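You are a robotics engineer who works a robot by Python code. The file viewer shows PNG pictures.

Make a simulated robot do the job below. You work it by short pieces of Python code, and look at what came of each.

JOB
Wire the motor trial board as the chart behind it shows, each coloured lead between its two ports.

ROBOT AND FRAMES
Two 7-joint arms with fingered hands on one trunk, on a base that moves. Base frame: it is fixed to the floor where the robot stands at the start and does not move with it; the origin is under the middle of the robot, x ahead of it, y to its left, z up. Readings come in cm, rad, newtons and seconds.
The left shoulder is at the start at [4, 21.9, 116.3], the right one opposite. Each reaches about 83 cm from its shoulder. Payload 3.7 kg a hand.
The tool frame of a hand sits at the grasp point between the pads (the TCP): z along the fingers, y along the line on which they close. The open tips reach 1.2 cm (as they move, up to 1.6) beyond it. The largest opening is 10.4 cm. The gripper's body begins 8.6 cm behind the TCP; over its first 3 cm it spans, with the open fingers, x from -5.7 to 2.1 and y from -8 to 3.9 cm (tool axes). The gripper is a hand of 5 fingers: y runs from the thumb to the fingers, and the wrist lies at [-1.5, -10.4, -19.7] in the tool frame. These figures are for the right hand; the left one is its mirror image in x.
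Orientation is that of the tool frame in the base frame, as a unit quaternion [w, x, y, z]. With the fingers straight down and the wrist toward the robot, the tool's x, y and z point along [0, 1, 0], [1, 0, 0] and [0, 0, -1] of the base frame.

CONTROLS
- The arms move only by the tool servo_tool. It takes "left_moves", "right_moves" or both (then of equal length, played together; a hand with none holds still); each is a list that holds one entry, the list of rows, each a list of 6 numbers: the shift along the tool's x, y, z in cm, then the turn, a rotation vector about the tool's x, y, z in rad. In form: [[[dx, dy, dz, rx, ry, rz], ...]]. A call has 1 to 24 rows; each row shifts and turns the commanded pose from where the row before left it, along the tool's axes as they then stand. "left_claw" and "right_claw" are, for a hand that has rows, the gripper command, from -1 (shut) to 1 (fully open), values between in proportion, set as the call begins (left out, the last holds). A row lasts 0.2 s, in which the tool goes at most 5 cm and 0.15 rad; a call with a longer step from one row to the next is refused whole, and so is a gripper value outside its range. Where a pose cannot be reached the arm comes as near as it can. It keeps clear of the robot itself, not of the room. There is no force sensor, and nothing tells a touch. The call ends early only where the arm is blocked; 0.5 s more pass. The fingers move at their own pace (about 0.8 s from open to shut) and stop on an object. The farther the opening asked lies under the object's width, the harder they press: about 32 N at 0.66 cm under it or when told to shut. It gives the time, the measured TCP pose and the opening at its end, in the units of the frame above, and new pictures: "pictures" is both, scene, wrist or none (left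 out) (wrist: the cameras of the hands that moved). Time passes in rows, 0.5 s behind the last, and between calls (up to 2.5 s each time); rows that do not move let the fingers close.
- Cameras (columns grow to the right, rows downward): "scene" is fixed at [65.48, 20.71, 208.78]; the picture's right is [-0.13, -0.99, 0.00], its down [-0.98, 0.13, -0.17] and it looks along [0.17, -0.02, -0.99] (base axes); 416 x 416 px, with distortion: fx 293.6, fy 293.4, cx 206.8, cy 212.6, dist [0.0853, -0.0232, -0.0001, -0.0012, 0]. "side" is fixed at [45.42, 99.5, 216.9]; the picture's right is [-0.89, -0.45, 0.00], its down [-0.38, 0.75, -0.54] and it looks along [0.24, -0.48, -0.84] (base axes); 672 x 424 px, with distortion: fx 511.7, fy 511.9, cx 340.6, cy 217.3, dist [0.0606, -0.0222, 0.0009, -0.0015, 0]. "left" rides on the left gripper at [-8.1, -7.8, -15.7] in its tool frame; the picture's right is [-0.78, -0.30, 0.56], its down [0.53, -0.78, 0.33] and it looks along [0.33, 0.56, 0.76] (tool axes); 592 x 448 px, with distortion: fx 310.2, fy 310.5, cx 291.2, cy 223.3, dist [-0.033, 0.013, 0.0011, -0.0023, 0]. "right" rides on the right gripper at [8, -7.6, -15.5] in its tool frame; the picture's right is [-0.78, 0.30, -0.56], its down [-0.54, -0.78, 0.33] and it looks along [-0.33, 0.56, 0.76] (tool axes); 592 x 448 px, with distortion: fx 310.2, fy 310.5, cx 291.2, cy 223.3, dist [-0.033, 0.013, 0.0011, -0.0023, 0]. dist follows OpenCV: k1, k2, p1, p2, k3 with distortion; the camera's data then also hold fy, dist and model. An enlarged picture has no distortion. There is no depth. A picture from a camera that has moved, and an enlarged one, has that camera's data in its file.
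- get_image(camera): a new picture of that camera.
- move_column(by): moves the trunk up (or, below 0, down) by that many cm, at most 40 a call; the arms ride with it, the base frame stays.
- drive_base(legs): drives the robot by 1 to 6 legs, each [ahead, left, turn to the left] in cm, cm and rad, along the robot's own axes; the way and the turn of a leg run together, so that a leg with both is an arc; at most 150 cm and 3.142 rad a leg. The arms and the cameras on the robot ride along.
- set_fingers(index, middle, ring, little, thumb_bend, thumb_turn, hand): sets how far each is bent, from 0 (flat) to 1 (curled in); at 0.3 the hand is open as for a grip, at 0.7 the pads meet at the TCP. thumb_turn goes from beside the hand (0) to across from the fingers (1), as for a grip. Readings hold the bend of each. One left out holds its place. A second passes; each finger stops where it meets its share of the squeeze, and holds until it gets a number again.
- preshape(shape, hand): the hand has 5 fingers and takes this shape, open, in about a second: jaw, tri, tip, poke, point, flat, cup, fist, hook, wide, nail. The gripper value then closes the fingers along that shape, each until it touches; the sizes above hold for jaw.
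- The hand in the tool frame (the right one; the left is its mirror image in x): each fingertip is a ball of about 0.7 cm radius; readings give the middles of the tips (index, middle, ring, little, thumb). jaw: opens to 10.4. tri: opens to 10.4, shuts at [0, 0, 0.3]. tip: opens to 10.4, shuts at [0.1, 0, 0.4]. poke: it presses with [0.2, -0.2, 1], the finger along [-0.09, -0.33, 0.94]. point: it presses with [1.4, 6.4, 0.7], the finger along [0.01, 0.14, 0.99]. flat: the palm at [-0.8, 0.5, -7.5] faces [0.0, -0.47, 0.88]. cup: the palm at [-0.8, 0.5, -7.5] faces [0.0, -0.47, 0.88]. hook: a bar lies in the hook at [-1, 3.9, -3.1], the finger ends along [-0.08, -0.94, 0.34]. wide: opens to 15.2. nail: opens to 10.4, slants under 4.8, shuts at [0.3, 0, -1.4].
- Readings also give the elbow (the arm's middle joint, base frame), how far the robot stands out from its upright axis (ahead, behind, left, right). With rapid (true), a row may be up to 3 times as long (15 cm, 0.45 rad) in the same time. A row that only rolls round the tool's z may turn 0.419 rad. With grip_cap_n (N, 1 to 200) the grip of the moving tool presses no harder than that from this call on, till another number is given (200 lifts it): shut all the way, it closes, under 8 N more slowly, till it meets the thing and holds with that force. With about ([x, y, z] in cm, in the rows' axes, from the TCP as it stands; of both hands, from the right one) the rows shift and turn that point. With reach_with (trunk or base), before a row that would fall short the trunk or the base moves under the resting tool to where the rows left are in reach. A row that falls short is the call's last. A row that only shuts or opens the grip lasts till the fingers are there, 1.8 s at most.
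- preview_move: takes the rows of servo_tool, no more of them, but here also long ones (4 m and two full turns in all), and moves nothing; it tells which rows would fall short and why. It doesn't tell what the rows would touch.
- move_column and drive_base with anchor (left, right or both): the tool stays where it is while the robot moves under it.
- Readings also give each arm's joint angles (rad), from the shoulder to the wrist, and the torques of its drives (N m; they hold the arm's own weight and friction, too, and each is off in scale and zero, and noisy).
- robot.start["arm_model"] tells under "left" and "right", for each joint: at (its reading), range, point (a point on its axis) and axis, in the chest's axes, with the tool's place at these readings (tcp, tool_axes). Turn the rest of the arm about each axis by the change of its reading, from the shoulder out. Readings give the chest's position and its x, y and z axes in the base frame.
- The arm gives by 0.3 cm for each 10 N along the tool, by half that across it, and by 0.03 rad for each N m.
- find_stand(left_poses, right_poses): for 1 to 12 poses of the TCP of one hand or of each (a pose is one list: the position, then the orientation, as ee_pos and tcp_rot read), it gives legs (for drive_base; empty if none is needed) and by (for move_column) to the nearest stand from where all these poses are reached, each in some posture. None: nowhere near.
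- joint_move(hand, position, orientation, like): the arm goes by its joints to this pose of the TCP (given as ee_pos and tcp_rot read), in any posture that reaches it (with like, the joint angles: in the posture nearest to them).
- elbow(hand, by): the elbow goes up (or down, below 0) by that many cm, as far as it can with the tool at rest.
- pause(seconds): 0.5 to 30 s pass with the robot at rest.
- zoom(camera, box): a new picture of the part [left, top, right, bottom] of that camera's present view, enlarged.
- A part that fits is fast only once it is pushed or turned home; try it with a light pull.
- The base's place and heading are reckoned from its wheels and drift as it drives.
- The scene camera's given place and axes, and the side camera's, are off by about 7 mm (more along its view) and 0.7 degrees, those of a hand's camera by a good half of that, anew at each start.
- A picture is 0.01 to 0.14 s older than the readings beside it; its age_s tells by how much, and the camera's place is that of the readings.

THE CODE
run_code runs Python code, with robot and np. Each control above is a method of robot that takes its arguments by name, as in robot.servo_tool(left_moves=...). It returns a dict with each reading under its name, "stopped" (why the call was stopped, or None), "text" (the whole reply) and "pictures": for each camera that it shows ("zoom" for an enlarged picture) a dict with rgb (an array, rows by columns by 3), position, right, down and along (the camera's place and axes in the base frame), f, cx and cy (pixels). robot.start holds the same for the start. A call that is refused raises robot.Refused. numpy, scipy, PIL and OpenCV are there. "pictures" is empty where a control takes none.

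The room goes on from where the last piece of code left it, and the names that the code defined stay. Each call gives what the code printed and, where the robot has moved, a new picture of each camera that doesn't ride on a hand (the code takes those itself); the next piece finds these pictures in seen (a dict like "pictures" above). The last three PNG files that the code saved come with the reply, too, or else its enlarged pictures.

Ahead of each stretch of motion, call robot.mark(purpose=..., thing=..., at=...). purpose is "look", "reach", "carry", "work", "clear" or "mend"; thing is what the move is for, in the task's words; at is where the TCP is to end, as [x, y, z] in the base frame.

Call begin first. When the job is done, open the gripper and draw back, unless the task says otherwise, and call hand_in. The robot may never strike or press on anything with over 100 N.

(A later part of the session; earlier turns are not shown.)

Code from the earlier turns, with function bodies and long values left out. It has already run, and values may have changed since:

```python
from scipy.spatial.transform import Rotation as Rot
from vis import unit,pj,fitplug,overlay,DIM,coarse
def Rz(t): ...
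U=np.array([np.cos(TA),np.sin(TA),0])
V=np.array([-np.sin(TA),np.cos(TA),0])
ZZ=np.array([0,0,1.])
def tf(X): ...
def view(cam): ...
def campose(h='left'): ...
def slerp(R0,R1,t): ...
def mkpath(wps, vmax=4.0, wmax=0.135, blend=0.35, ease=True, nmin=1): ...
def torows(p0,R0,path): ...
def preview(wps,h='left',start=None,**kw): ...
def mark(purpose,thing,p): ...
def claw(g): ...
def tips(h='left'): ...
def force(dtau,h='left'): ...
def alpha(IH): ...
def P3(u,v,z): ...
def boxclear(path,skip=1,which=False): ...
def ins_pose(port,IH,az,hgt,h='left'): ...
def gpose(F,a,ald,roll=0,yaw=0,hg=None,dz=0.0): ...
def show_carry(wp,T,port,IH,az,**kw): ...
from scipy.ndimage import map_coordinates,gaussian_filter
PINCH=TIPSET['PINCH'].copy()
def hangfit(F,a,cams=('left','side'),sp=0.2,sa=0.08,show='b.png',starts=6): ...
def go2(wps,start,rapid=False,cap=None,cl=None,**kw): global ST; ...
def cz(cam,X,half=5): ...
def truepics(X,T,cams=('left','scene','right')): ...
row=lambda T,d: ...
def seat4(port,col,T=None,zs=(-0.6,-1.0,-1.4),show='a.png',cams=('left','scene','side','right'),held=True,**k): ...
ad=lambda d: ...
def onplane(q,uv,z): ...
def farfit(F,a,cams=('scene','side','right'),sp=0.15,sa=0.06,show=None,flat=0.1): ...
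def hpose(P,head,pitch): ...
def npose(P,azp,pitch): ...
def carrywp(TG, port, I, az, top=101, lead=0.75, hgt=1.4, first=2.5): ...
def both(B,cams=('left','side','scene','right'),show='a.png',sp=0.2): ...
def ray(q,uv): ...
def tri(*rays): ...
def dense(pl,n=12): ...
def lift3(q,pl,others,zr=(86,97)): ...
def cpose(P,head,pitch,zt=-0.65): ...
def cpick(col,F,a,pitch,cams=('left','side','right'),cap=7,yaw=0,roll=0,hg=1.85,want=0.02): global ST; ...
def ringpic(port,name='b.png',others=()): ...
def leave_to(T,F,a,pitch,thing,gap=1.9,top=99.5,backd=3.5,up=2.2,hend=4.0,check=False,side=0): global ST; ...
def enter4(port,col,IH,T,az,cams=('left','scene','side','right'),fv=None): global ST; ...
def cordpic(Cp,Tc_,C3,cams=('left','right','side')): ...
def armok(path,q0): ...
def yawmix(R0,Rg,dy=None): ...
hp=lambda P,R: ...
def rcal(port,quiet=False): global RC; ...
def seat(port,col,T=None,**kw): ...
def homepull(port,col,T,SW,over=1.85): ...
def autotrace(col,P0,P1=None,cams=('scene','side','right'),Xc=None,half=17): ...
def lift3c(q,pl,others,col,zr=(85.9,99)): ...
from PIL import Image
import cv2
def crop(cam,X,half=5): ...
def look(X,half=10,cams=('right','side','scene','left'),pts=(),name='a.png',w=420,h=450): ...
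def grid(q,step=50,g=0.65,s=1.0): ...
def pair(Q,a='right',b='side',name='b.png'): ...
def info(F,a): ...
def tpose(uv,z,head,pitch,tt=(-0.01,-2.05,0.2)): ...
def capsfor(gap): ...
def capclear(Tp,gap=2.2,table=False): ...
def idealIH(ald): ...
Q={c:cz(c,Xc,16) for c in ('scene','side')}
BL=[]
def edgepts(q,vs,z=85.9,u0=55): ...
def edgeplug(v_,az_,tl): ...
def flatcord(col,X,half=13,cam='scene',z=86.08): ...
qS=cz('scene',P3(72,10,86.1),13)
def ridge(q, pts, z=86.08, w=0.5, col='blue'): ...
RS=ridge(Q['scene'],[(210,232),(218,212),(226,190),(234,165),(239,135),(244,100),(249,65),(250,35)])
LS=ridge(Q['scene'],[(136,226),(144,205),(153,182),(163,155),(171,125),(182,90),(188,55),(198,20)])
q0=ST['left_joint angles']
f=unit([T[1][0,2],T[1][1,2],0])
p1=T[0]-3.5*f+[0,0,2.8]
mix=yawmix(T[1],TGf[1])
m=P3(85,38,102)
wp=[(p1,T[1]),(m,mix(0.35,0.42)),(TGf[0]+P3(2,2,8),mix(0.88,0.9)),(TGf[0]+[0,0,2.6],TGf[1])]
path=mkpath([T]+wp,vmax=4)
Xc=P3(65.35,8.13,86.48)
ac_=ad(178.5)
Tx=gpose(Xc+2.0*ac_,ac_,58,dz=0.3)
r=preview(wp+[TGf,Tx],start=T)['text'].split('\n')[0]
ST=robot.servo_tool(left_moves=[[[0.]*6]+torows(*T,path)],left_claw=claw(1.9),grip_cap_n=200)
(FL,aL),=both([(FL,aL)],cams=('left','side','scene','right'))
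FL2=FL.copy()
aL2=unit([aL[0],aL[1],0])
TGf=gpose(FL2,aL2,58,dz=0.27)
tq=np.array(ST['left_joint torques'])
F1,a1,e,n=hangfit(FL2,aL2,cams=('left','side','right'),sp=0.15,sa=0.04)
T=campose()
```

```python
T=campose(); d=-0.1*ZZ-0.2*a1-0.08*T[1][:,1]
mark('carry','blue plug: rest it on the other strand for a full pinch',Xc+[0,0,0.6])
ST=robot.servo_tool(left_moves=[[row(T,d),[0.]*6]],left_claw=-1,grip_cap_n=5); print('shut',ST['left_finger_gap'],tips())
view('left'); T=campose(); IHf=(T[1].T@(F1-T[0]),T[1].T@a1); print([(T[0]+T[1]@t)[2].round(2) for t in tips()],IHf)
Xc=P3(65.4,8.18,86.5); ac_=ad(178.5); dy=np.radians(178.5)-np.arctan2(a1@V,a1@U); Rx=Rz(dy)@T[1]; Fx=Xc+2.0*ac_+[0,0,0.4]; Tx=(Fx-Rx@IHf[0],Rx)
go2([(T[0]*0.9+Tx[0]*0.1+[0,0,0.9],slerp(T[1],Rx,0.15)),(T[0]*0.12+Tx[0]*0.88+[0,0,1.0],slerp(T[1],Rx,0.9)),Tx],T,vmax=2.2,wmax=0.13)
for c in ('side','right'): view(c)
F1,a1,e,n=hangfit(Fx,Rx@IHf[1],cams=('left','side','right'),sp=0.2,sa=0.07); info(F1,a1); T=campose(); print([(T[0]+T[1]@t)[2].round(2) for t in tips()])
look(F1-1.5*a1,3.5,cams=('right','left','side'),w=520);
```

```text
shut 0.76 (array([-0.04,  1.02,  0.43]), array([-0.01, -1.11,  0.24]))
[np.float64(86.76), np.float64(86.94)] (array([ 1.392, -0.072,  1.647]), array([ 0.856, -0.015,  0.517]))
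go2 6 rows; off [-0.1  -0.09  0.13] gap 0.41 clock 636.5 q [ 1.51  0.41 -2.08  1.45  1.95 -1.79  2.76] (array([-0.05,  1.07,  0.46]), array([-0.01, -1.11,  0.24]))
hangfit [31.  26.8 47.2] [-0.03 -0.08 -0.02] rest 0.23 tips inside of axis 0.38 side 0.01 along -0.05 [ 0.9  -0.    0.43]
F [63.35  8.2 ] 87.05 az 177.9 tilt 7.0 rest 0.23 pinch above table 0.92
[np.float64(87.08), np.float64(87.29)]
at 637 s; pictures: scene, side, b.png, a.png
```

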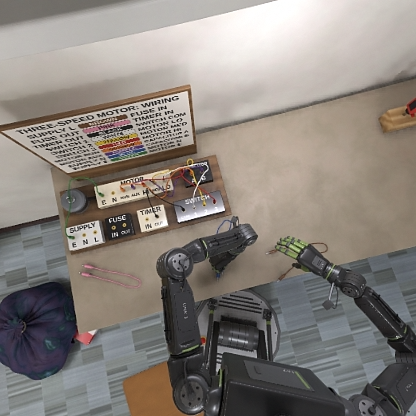

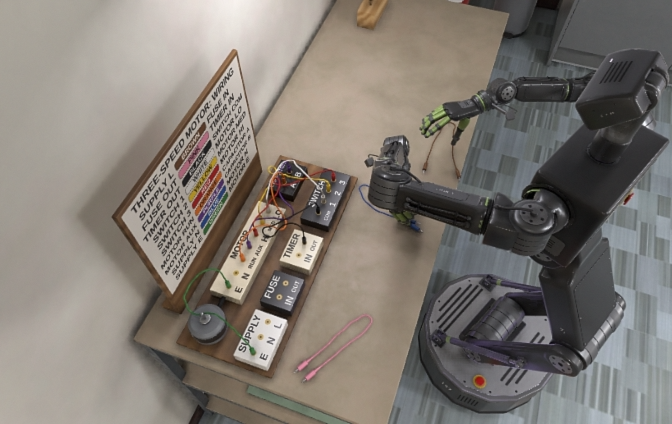

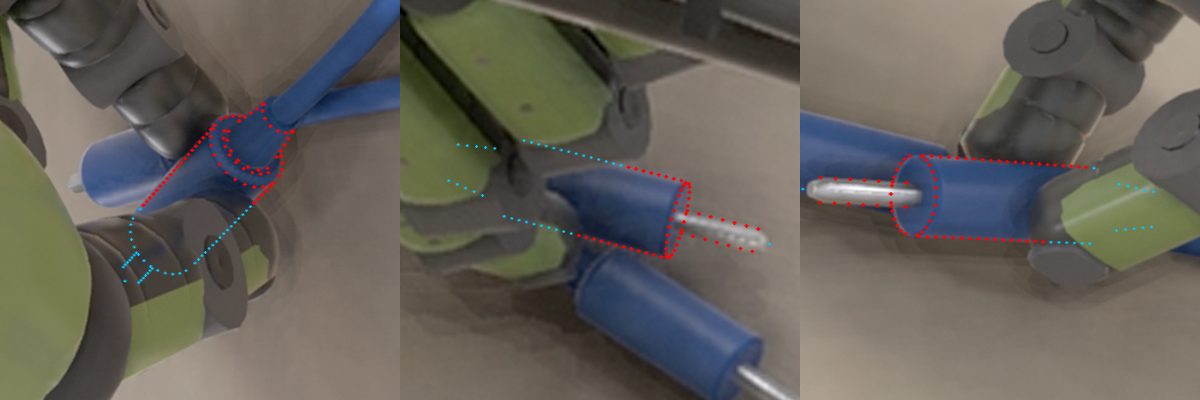

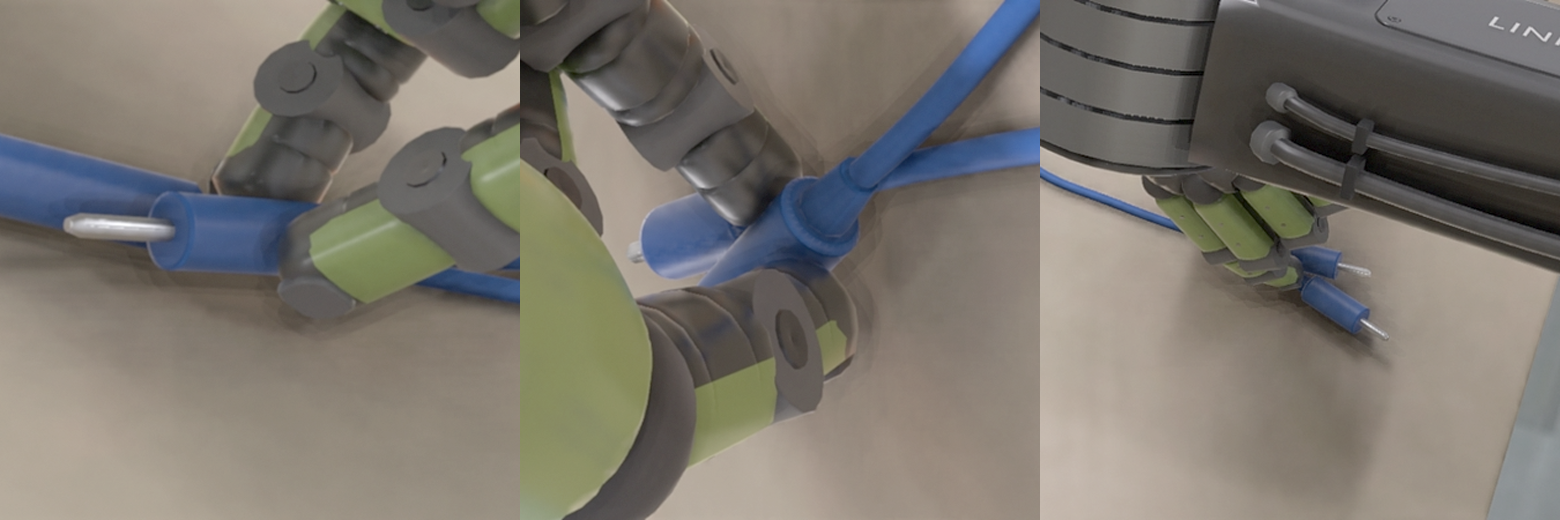

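```python
T=campose(); ah=unit([a1[0],a1[1],0]); Pm=T[0]+T[1]@PINCH
Rr=Rot.from_rotvec(np.radians(3.5)*ah).as_matrix()
test=[(Rr@T[1]@t)[2] for t in tips()]
if test[0]-test[1]<(T[1]@tips()[0])[2]-(T[1]@tips()[1])[2]: Rr=Rr.T
R2=Rr@T[1]; T2=(Pm-0.33*ZZ-R2@PINCH,R2); tq=np.array(ST['left_joint torques'])
mark('reach','blue plug: pinch it at its axis',T2[0])
rows=[[0.]*6]+torows(*T,mkpath([T,T2],vmax=0.3,ease=False))
ST=robot.servo_tool(left_moves=[rows],left_claw=claw(1.6),grip_cap_n=200); print(len(rows),tips(),force(np.array(ST['left_joint torques'])-tq))
for c in ('side','right'): view(c)
G_=F1-1.85*a1; a_=unit(ah-0.08*ZZ)
F2,a2,e,n=hangfit(G_+1.85*a_,a_,cams=('left','side','right'),sp=0.2,sa=0.1,starts=10); info(F2,a2); T=campose(); print([(T[0]+T[1]@t)[2].round(2) for t in tips()])
look(F2-1.5*a2,3.5,cams=('right','left','side'),w=520);
```

```text
3 (array([-0.02,  1.52,  0.43]), array([ 0.12, -1.64,  0.32])) [ 1.5 -0.  -1.5]
hangfit [32.6 32.4 52.1] [-0.05 -0.08 -0.06] rest 0.07 tips inside of axis 0.28 side 0.22 along -0.34 [0.82 0.01 0.58]
F [63.1  8. ] 86.55 az 177.2 tilt -3.1 rest 0.07 pinch above table 0.75
[np.float64(86.98), np.float64(86.95)]
at 639 s; pictures: scene, side, b.png, a.png
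```

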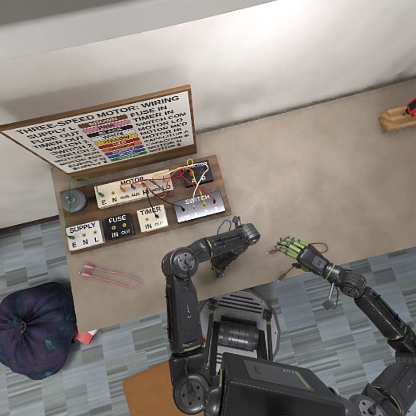

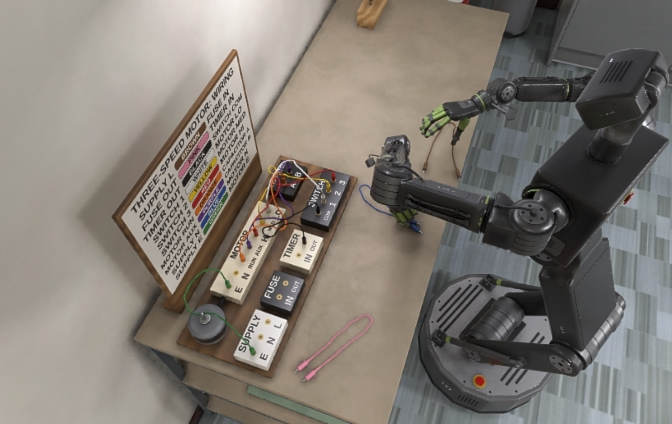

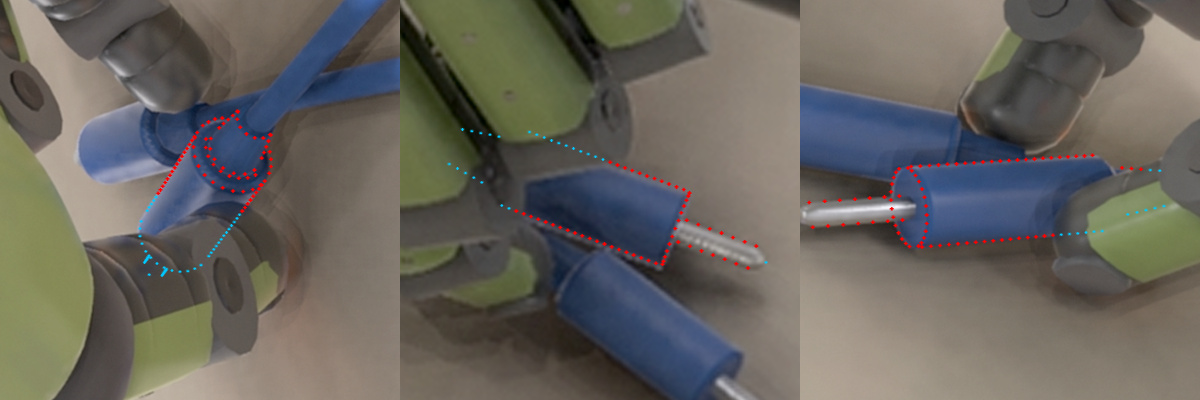

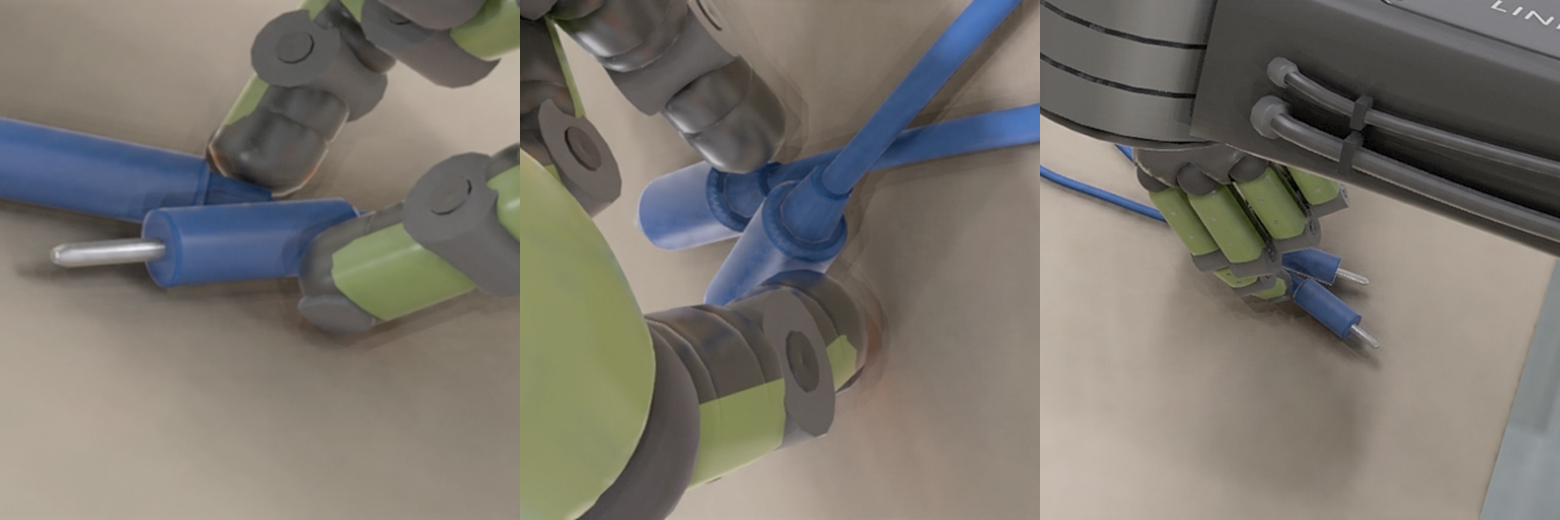

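```python
T=campose(); d=-0.25*ZZ+0.15*a2-0.17*T[1][:,1]; tq=np.array(ST['left_joint torques'])
ST=robot.servo_tool(left_moves=[[row(T,d),[0.]*6,[0.]*6]],left_claw=-1,grip_cap_n=6); print('shut',ST['left_finger_gap'],tips(),force(np.array(ST['left_joint torques'])-tq))
for c in ('side','right'): view(c)
F2,a2,e,n=hangfit(F2,a2,cams=('left','side','right'),sp=0.15,sa=0.06,starts=8); info(F2,a2); T=campose(); tp=[T[0]+T[1]@t for t in tips()]; print([p[2].round(2) for p in tp])
def offc(F,a,T):
    ti,th=[T[0]+T[1]@t for t in tips()]; m=unit(np.cross(a,ti-th)); at_=T[1].T@a; n=T[1]@unit([at_[2],0,-at_[0]]); m=m*np.sign(m@n)
    return 'pinch line off the axis %.2f; index at %.2f, thumb at %.2f behind the face'%(((ti+th)/2-F)@m,(F-ti)@a,(F-th)@a)
print(offc(F2,a2,T))
look(F2-1.5*a2,3.5,cams=('right','left','side'),w=520);
```

```text
shut 0.6 (array([-0.08,  1.02,  0.58]), array([ 0.12, -1.13,  0.31])) [-0.2  0.3  5.8]
hangfit [30.6 28.  48.7] [-0.02 -0.09 -0.01] rest 0.04 tips inside of axis 0.28 side 0.13 along -0.48 [ 0.84 -0.03  0.55]
F [62.9   7.82] 86.51 az 179.5 tilt -1.1 rest 0.04 pinch above table 0.65
[np.float64(86.68), np.float64(86.87)]
pinch line off the axis 0.22; index at 2.27, thumb at 2.19 behind the face
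at 640 s; pictures: scene, side, b.png, a.png
```

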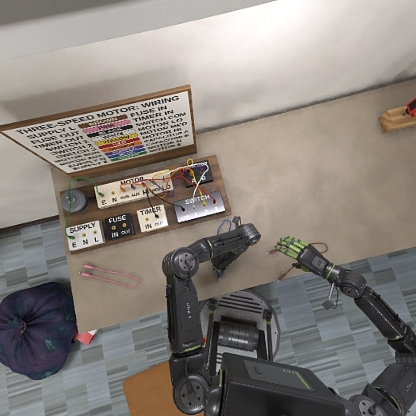

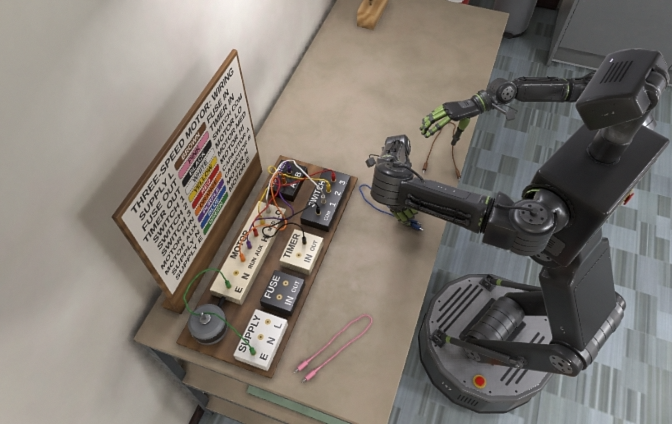

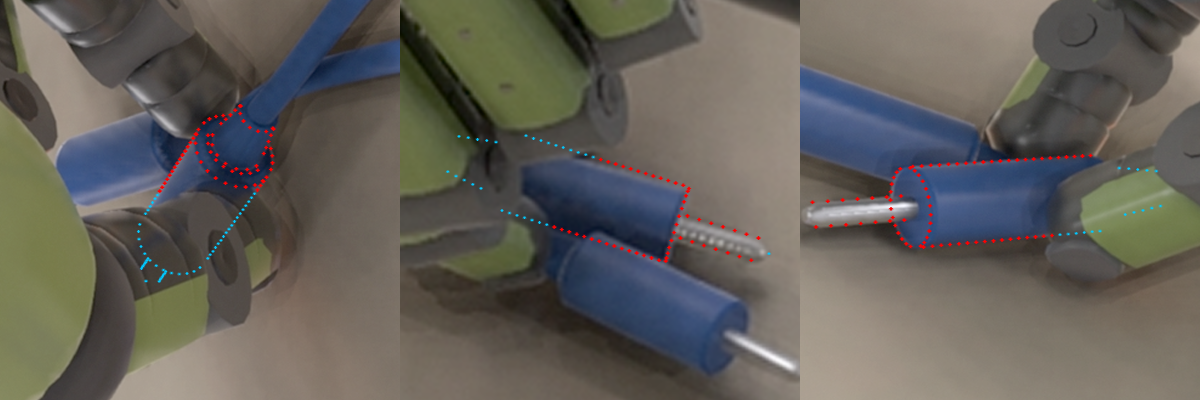

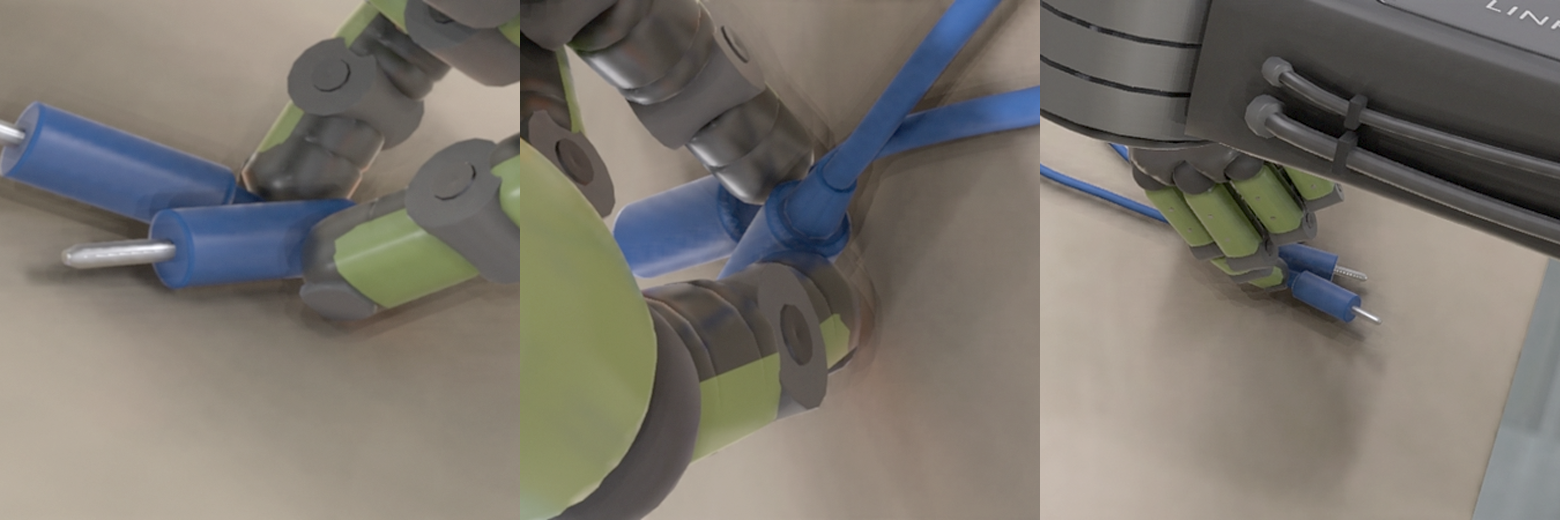

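```python
T=campose(); IHf=(T[1].T@(F2-T[0]),T[1].T@a2); FR,aR=BL[1]; FR=FR+P3(0.05,0.05,0)
Cx=FR-1.3*aR; Cx[2]=85.9+1.16+0.58+0.35
Fx=Cx+2.45*a2; Tx=(Fx-T[1]@IHf[0],T[1])
mark('work','blue plug: seat it deeper in the pinch on the other plug',Tx[0])
go2([(T[0]*0.9+Tx[0]*0.1+[0,0,1.4],T[1]),(Tx[0]+[0,0,0.35],T[1]),Tx],T,vmax=1.6)
for c in ('side','right'): view(c)
F2,a2,e,n=hangfit(Fx,a2,cams=('left','side','right'),sp=0.2,sa=0.07,starts=8); info(F2,a2); T=campose(); print(offc(F2,a2,T))
(FR,aR),=both([(FR,aR)],cams=('left','side','right'),show='c.png'); info(FR,aR)
def cross(F,a,G,b):
    s,t=np.linalg.solve(np.c_[-a[:2],b[:2]],(G-F)[:2]); return round(s,2),round(t,2),round((F-s*a)[2]-(G-t*b)[2]-1.16,2)
print('crossing s on held, t on lying, air',cross(F2,a2,FR,aR))
look(F2-1.5*a2,3.5,cams=('right','left','side'),w=520);
```

```text
go2 5 rows; off [-0.2   0.22 -0.2 ] gap 0.55 clock 641.2 q [ 1.57  0.44 -2.16  1.64  1.99 -1.74  2.89] (array([-0.24,  0.8 ,  0.44]), array([ 0.12, -1.13,  0.31]))
hangfit [22.9 31.1 44.9] [ 0.02 -0.04 -0.15] rest 1.16 tips inside of axis 0.36 side 0.15 along -0.47 [ 0.89 -0.06  0.45]
F [59.33 10.91] 87.89 az -178.2 tilt 5.4 rest 1.16 pinch above table 1.82
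pinch line off the axis 0.31; index at 2.51, thumb at 2.13 behind the face
[41.5 17.7 45. ] [-0.02 -0.07 -0.03] [-0.3  -0.52 -0.07] az 150.4 tilt 0.5 rest -0.03
F [60.45 11.04] 86.47 az 150.4 tilt 0.5 rest -0.03 pinch above table 0.56
crossing s on held, t on lying, air (np.float64(1.28), np.float64(0.19), np.float64(0.14))
at 641 s; pictures: scene, side, b.png, c.png, a.png
```

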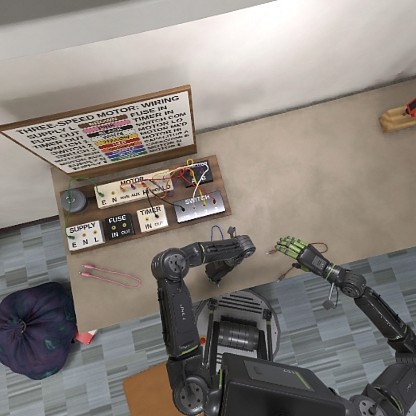

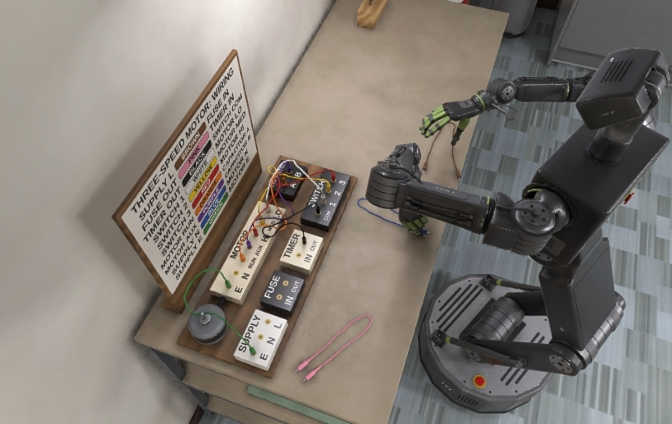

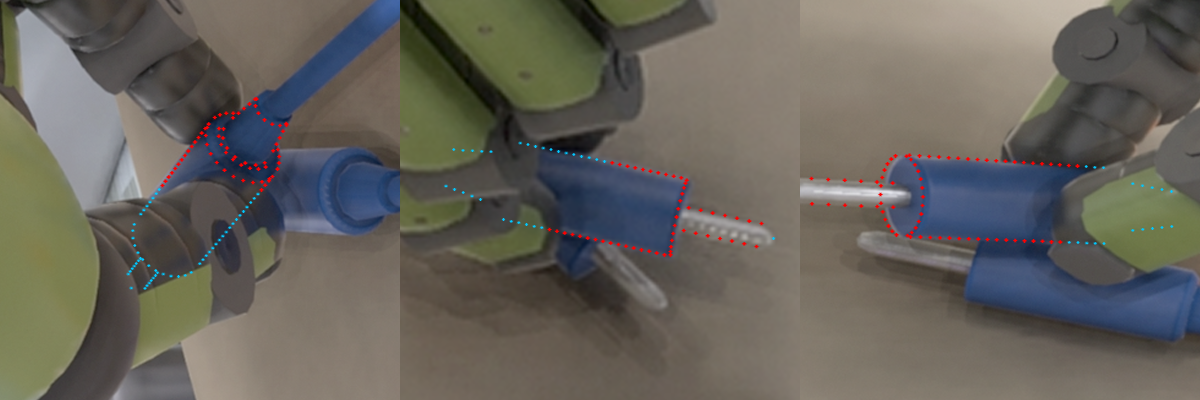

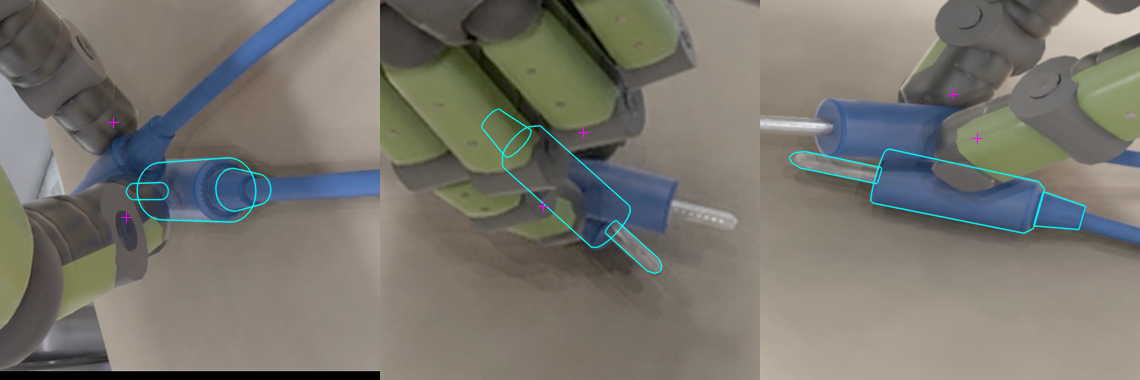

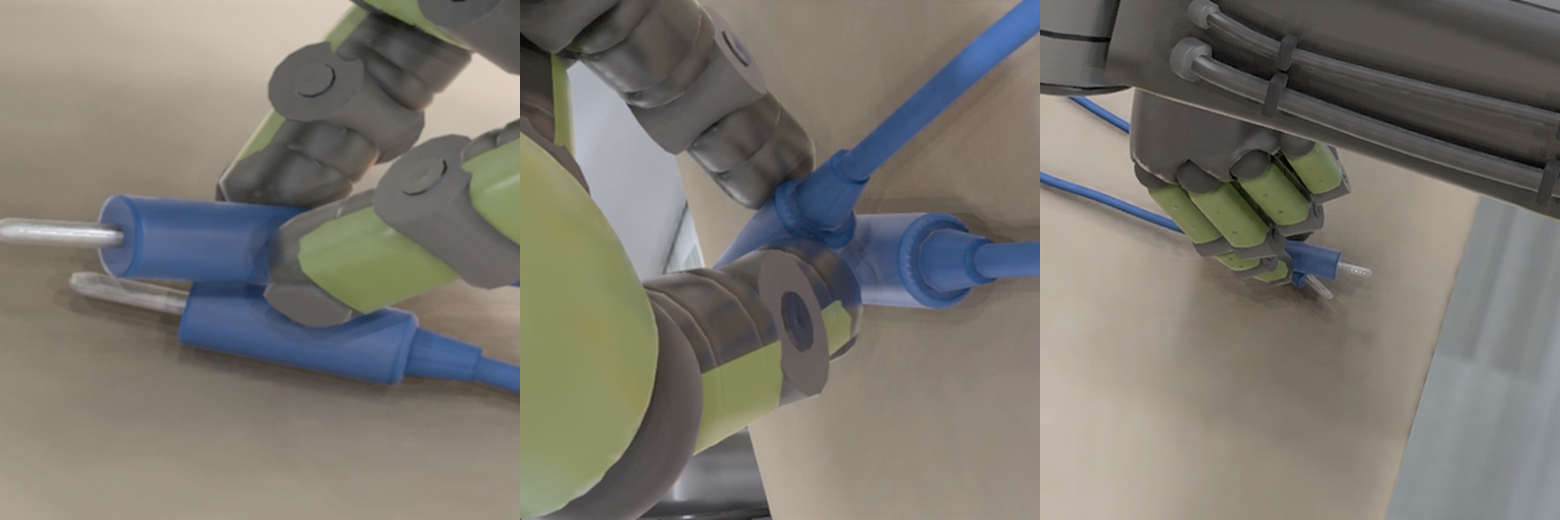

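```python
print(ST['clock'],tips())
T=campose(); d=(FR-1.2*aR)-(F2-2.5*a2); d[2]=0; print(tf(d))
ST=robot.servo_tool(left_moves=[[row(T,0.45*d+0.15*ZZ),row(T,0.45*d-0.1*ZZ)]]); T0_=T
for c in ('side','right','left'): view(c)
T=campose(); F2,a2,e,n=hangfit(F2+T[0]-T0_[0],a2,cams=('left','side','right'),sp=0.15,sa=0.06,starts=6); info(F2,a2); T=campose(); print(offc(F2,a2,T))
(FR,aR),=both([(FR,aR)],cams=('left','side','right'),show='c.png',sp=0.12); info(FR,aR)
print('crossing s on held, t on lying, air',cross(F2,a2,FR,aR))
look(F2-1.5*a2,3.5,cams=('right','left','side'),w=520);
```

```text
641.2 (array([-0.24,  0.8 ,  0.44]), array([ 0.12, -1.13,  0.31]))
[-0.33  -0.538]
hangfit [22.4 31.7 43. ] [ 0.04 -0.01 -0.1 ] rest 1.19 tips inside of axis 0.45 side 0.09 along -0.50 [ 0.85 -0.06  0.52]
F [59.03 10.33] 87.71 az -178.5 tilt 0.7 rest 1.19 pinch above table 1.78
pinch line off the axis 0.39; index at 2.52, thumb at 2.16 behind the face
[49.7 21.8 35.7] [-0.    0.   -0.03] [-0.12 -0.19 -0.01] az 150.5 tilt 0.1 rest -0.02
F [60.31 10.87] 86.46 az 150.5 tilt 0.1 rest -0.02 pinch above table 0.56
crossing s on held, t on lying, air (np.float64(2.14), np.float64(0.98), np.float64(0.06))
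at 642 s; pictures: scene, side, b.png, c.png, a.png
```

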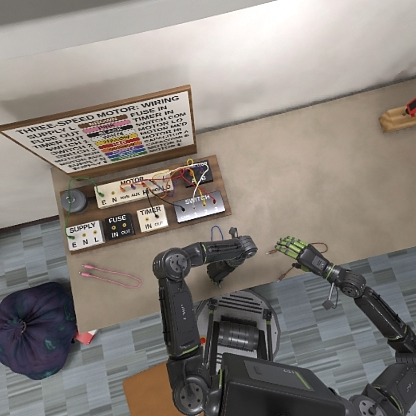

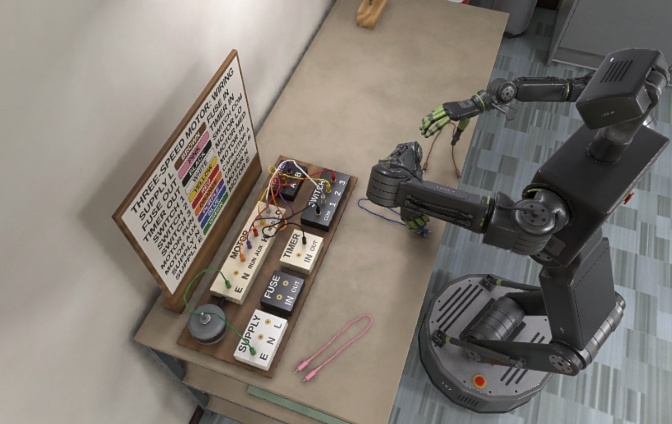

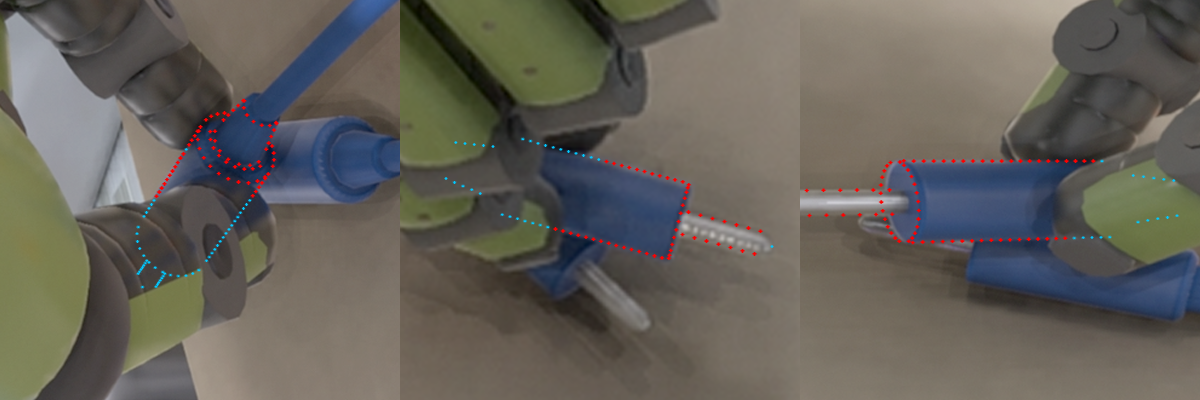

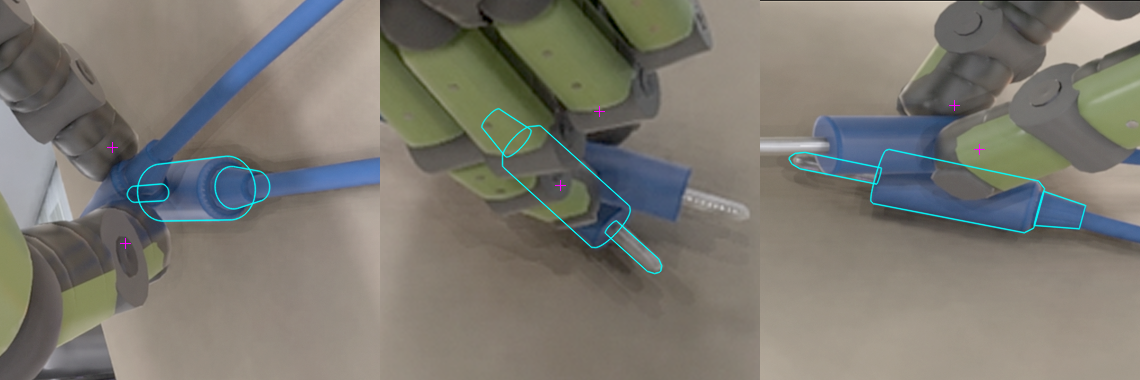

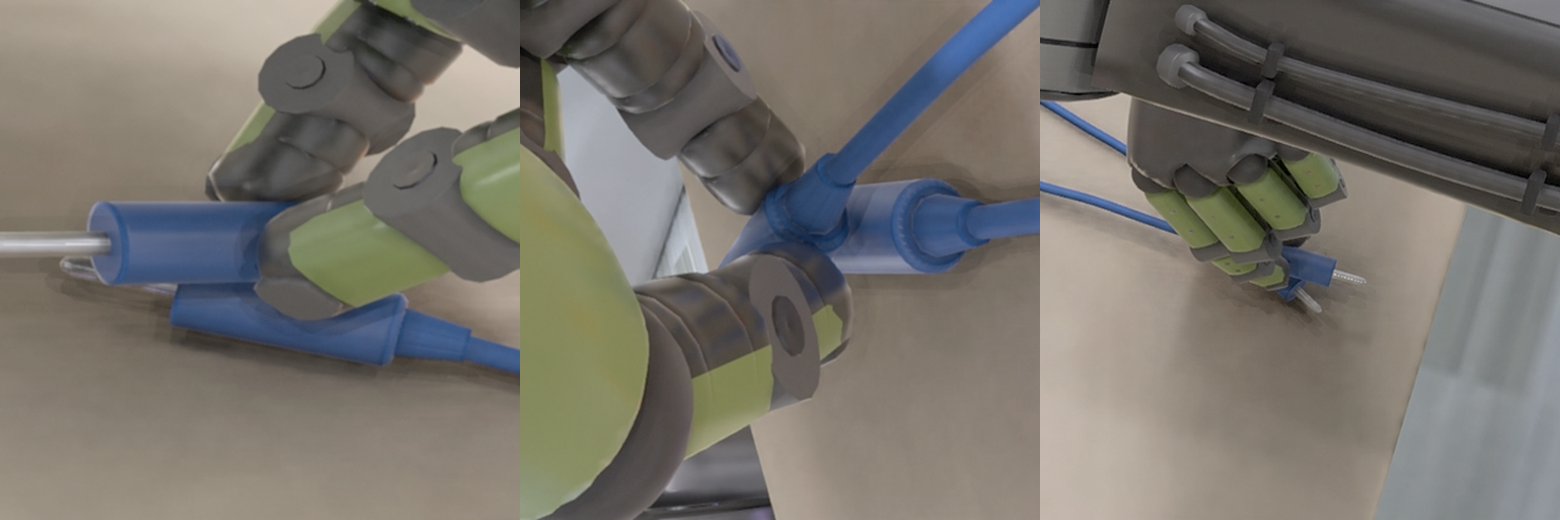

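```python
T=campose(); ah=unit([a2[0],a2[1],0]); tq=np.array(ST['left_joint torques']); G_=F2-2.3*a2
ST=robot.servo_tool(left_moves=[[row(T,0.25*ah-0.1*ZZ),row(T,0.05*ah-0.2*ZZ),row(T,-0.2*ZZ)]],left_claw=-1,grip_cap_n=1.2); print(ST['left_finger_gap'],tips(),force(np.array(ST['left_joint torques'])-tq)); T0_=T
for c in ('side','right','left'): view(c)
T=campose(); print((T[0]-T0_[0]).round(2))
a_=unit(ah-0.06*ZZ); F2,a2,e,n=hangfit(G_+0.3*ah+2.3*a_-0.05*ZZ,a_,cams=('left','side','right'),sp=0.2,sa=0.1,starts=10); info(F2,a2); T=campose(); print(offc(F2,a2,T))
(FR,aR),=both([(FR,aR)],cams=('left','side','right'),show='c.png',sp=0.15); info(FR,aR)
print('crossing s on held, t on lying, air',cross(F2,a2,FR,aR))
look(F2-1.5*a2,3.5,cams=('right','left','side'),w=520);
```

```text
0.58 (array([-0.04,  1.04,  0.52]), array([ 0.11, -1.16,  0.29])) [ 1.3 -0.5  9.2]
[-0.27  0.05 -0.26]
hangfit [24.  29.8 45.5] [ 0.09 -0.07 -0.12] rest 1.21 tips inside of axis 0.17 side 0.05 along -0.50 [ 0.84 -0.04  0.53]
F [58.76 10.49] 87.69 az 179.8 tilt -0.1 rest 1.21 pinch above table 1.79
pinch line off the axis 0.15; index at 2.30, thumb at 2.22 behind the face
[46.4 16.8 33.4] [-0.04 -0.02 -0.09] [-0.2   0.09  0.03] az 150.3 tilt 0.1 rest 0.01
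F [60.12 10.99] 86.49 az 150.3 tilt 0.1 rest 0.01 pinch above table 0.59
crossing s on held, t on lying, air (np.float64(2.24), np.float64(1.02), np.float64(0.04))
at 643 s; pictures: scene, side, b.png, c.png, a.png
```

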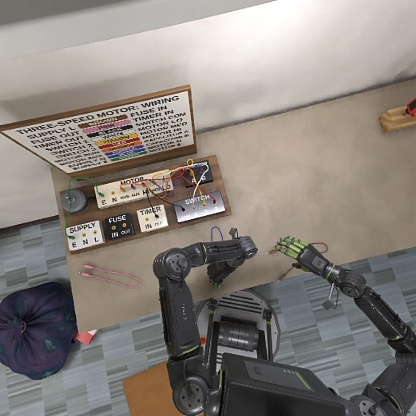

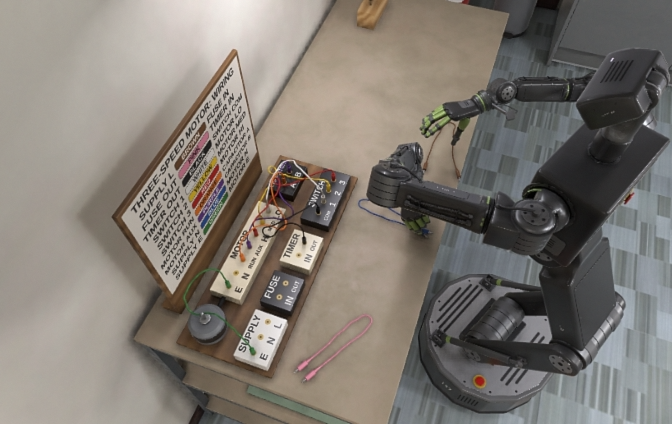

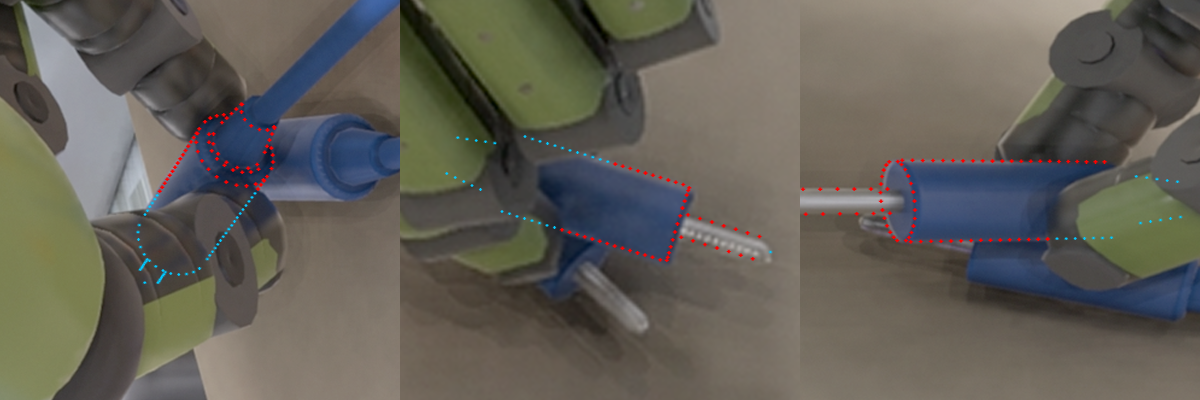

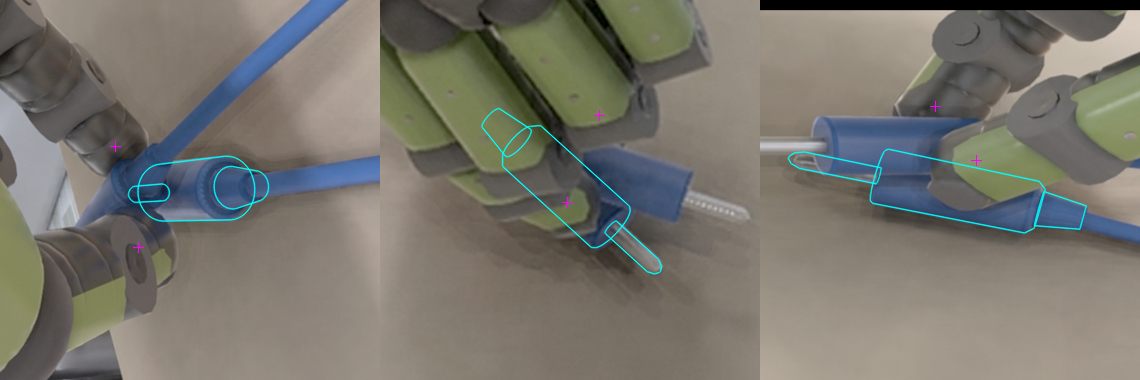

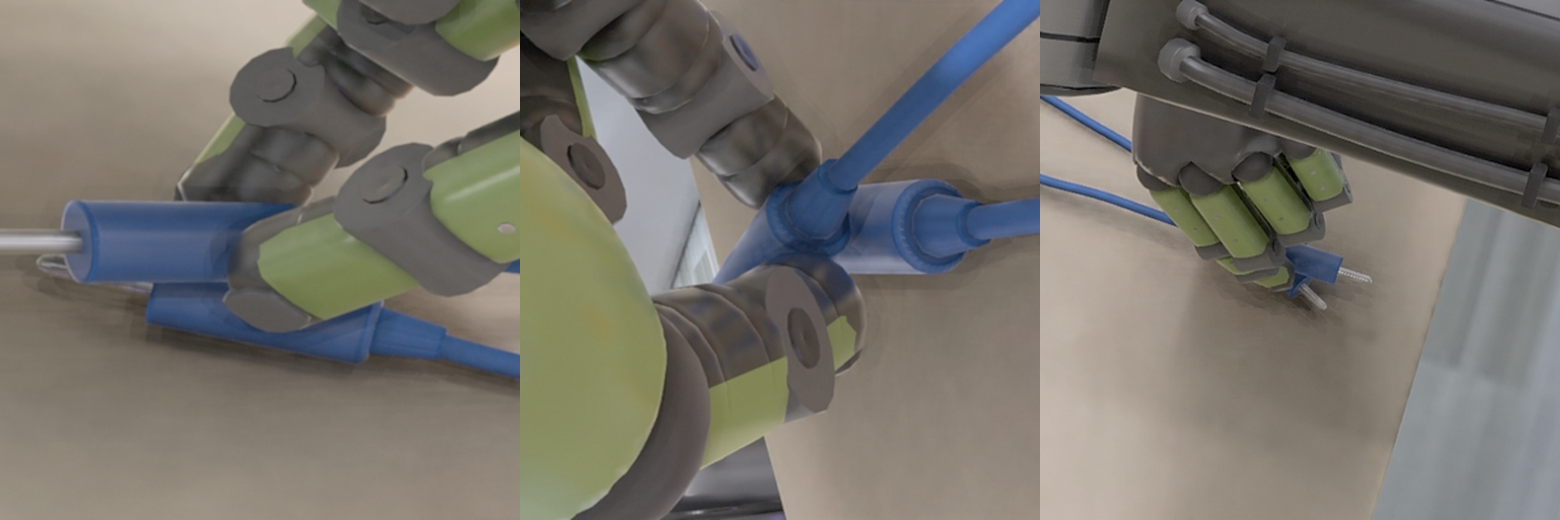

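```python
T=campose(); tq=np.array(ST['left_joint torques'])
ST=robot.servo_tool(left_moves=[[row(T,-0.1*ZZ),row(T,-0.1*ZZ)]]); print(ST['left_finger_gap'],tips(),force(np.array(ST['left_joint torques'])-tq)); T0_=T
for c in ('side','right','left'): view(c)
T=campose(); print((T[0]-T0_[0]).round(2))
F2,a2,e,n=hangfit(F2,a2,cams=('left','side','right'),sp=0.15,sa=0.06,starts=6); info(F2,a2); T=campose(); print(offc(F2,a2,T))
look(F2-1.5*a2,3.5,cams=('right','left','side'),w=520)
IH=(T[1].T@(F2-T[0]),T[1].T@a2)
for az in (-10,-4):
    print(az,capclear(ins_pose('SN',IH,az,-1.42),1.1),boxclear([ins_pose('SN',IH,az,-1.42)],1,True),capclear(ins_pose('MN',IH,az,-1.42),1.1),boxclear([ins_pose('MN',IH,az,-1.42)],1,True))
```

```text
0.56 (array([-0.13,  1.01,  0.45]), array([ 0.1 , -1.22,  0.37])) [-0.3  0.9 -3.3]
[ 0.01  0.02 -0.37]
hangfit [26.2 27.8 47.9] [ 0.02 -0.03 -0.06] rest 1.10 tips inside of axis -0.10 side 0.07 along -0.44 [ 0.86 -0.04  0.51]
F [58.83 10.46] 87.64 az -179.7 tilt 1.2 rest 1.10 pinch above table 1.70
pinch line off the axis -0.16; index at 2.36, thumb at 2.11 behind the face
-10 (0.7, 10, 3) (0.27, 0, (10, 23)) (0.58, 10, 5) (0.26, 0, (10, 24))
-4 (0.95, 10, 3) (0.5, 0, (10, 23)) (0.81, 10, 5) (0.49, 0, (10, 24))
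at 644 s; pictures: scene, side, b.png, a.png
```

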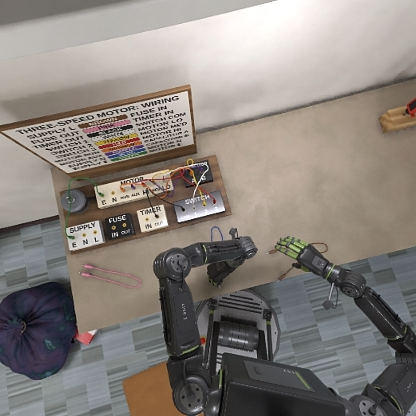

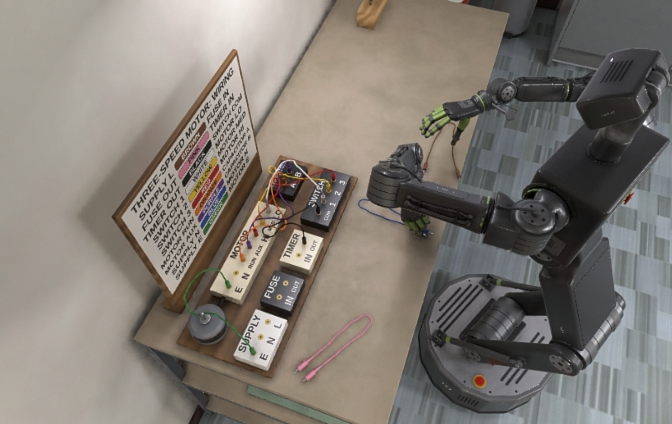

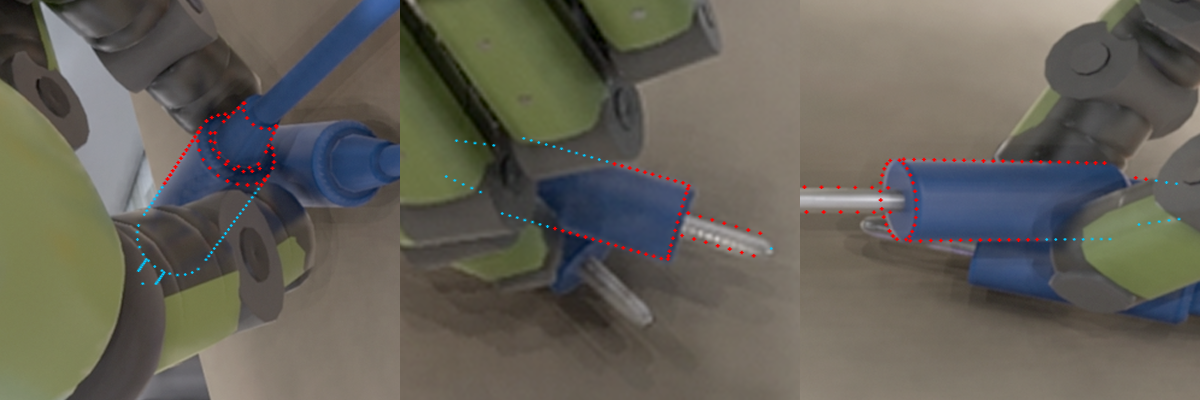

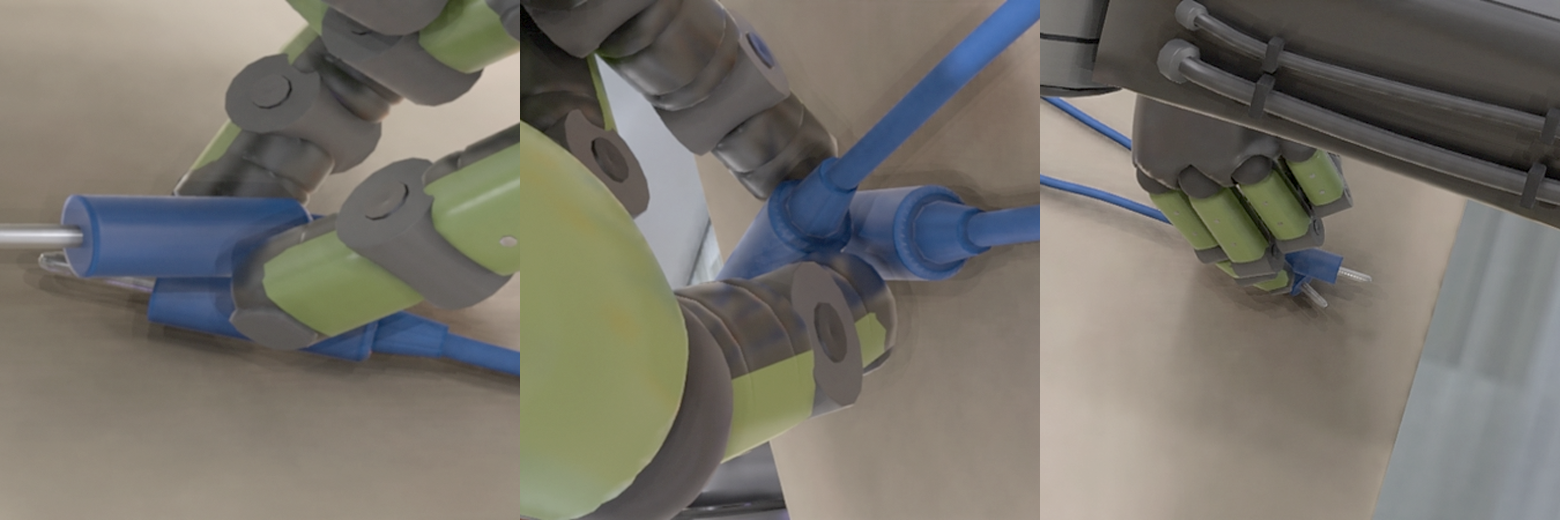

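```python
T=campose(); mark('carry','blue lead to SUPPLY N',ins_pose('SN',IH,-5,1.0)[0])
ST=robot.servo_tool(left_moves=[[[0.]*6,row(T,0.3*ZZ),row(T,0.5*ZZ)]],left_claw=-1,grip_cap_n=6); print(ST['left_finger_gap'],tips()); T0_=T
for c in ('side','right','left'): view(c)
T=campose(); F2,a2,e,n=hangfit(T[0]+T[1]@IH[0],T[1]@IH[1],cams=('left','side','right'),sp=0.15,sa=0.08,starts=8); info(F2,a2); T=campose(); print(offc(F2,a2,T))
look(F2-1.5*a2,3.5,cams=('right','left','side'),w=520)
IH=(T[1].T@(F2-T[0]),T[1].T@a2); TG=T; print(IH,alpha(IH))
az=-4; T1=ins_pose('SN',IH,az,1.0); mix=yawmix(TG[1],T1[1])
wp=[(TG[0]+P3(0.5,1,3),mix(0.05,0.03)),(P3(68,26,95),mix(0.3,0.25)),(P3(80,46,98),mix(0.75,0.65)),(T1[0]+P3(-1.2,-1.0,3.8),mix(1,0.96)),(T1[0]+[0,0,1.3],T1[1]),T1]
show_carry(wp,TG,'SN',IH,az,vmax=3.5,wmax=0.12)
```

```text
0.47 (array([-0.13,  1.01,  0.45]), array([ 0.12, -1.34,  0.28]))
hangfit [26.1 33.2 46.9] [ 0.03 -0.11 -0.19] rest 1.90 tips inside of axis -0.02 side 0.06 along -0.48 [0.85 0.01 0.53]
F [58.68 10.58] 88.39 az 177.2 tilt 0.2 rest 1.90 pinch above table 2.48
pinch line off the axis -0.04; index at 2.34, thumb at 2.25 behind the face
(array([ 1.948, -0.035,  1.565]), array([0.846, 0.011, 0.533])) 57.79037253651365
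-4 19 e 0.04 [ 2.1   1.81 -2.54  1.61  0.11 -0.86  2.97] mg 0.03 ac 12.1 (1.37, 15, (10, 23)) {'yellow': 14.7, 'red': 13.3, 'purple': 24.1, 'orange': 21.8} left hand would fall short: row 17, 18 (row 17: joint 3, 7 at its end (1 is at the shoulder); short by 2.0 cm and 0.017 rad; another posture of the arm reaches the last pose; with reach_with the robot
at 645 s; pictures: scene, side, b.png, a.png
```

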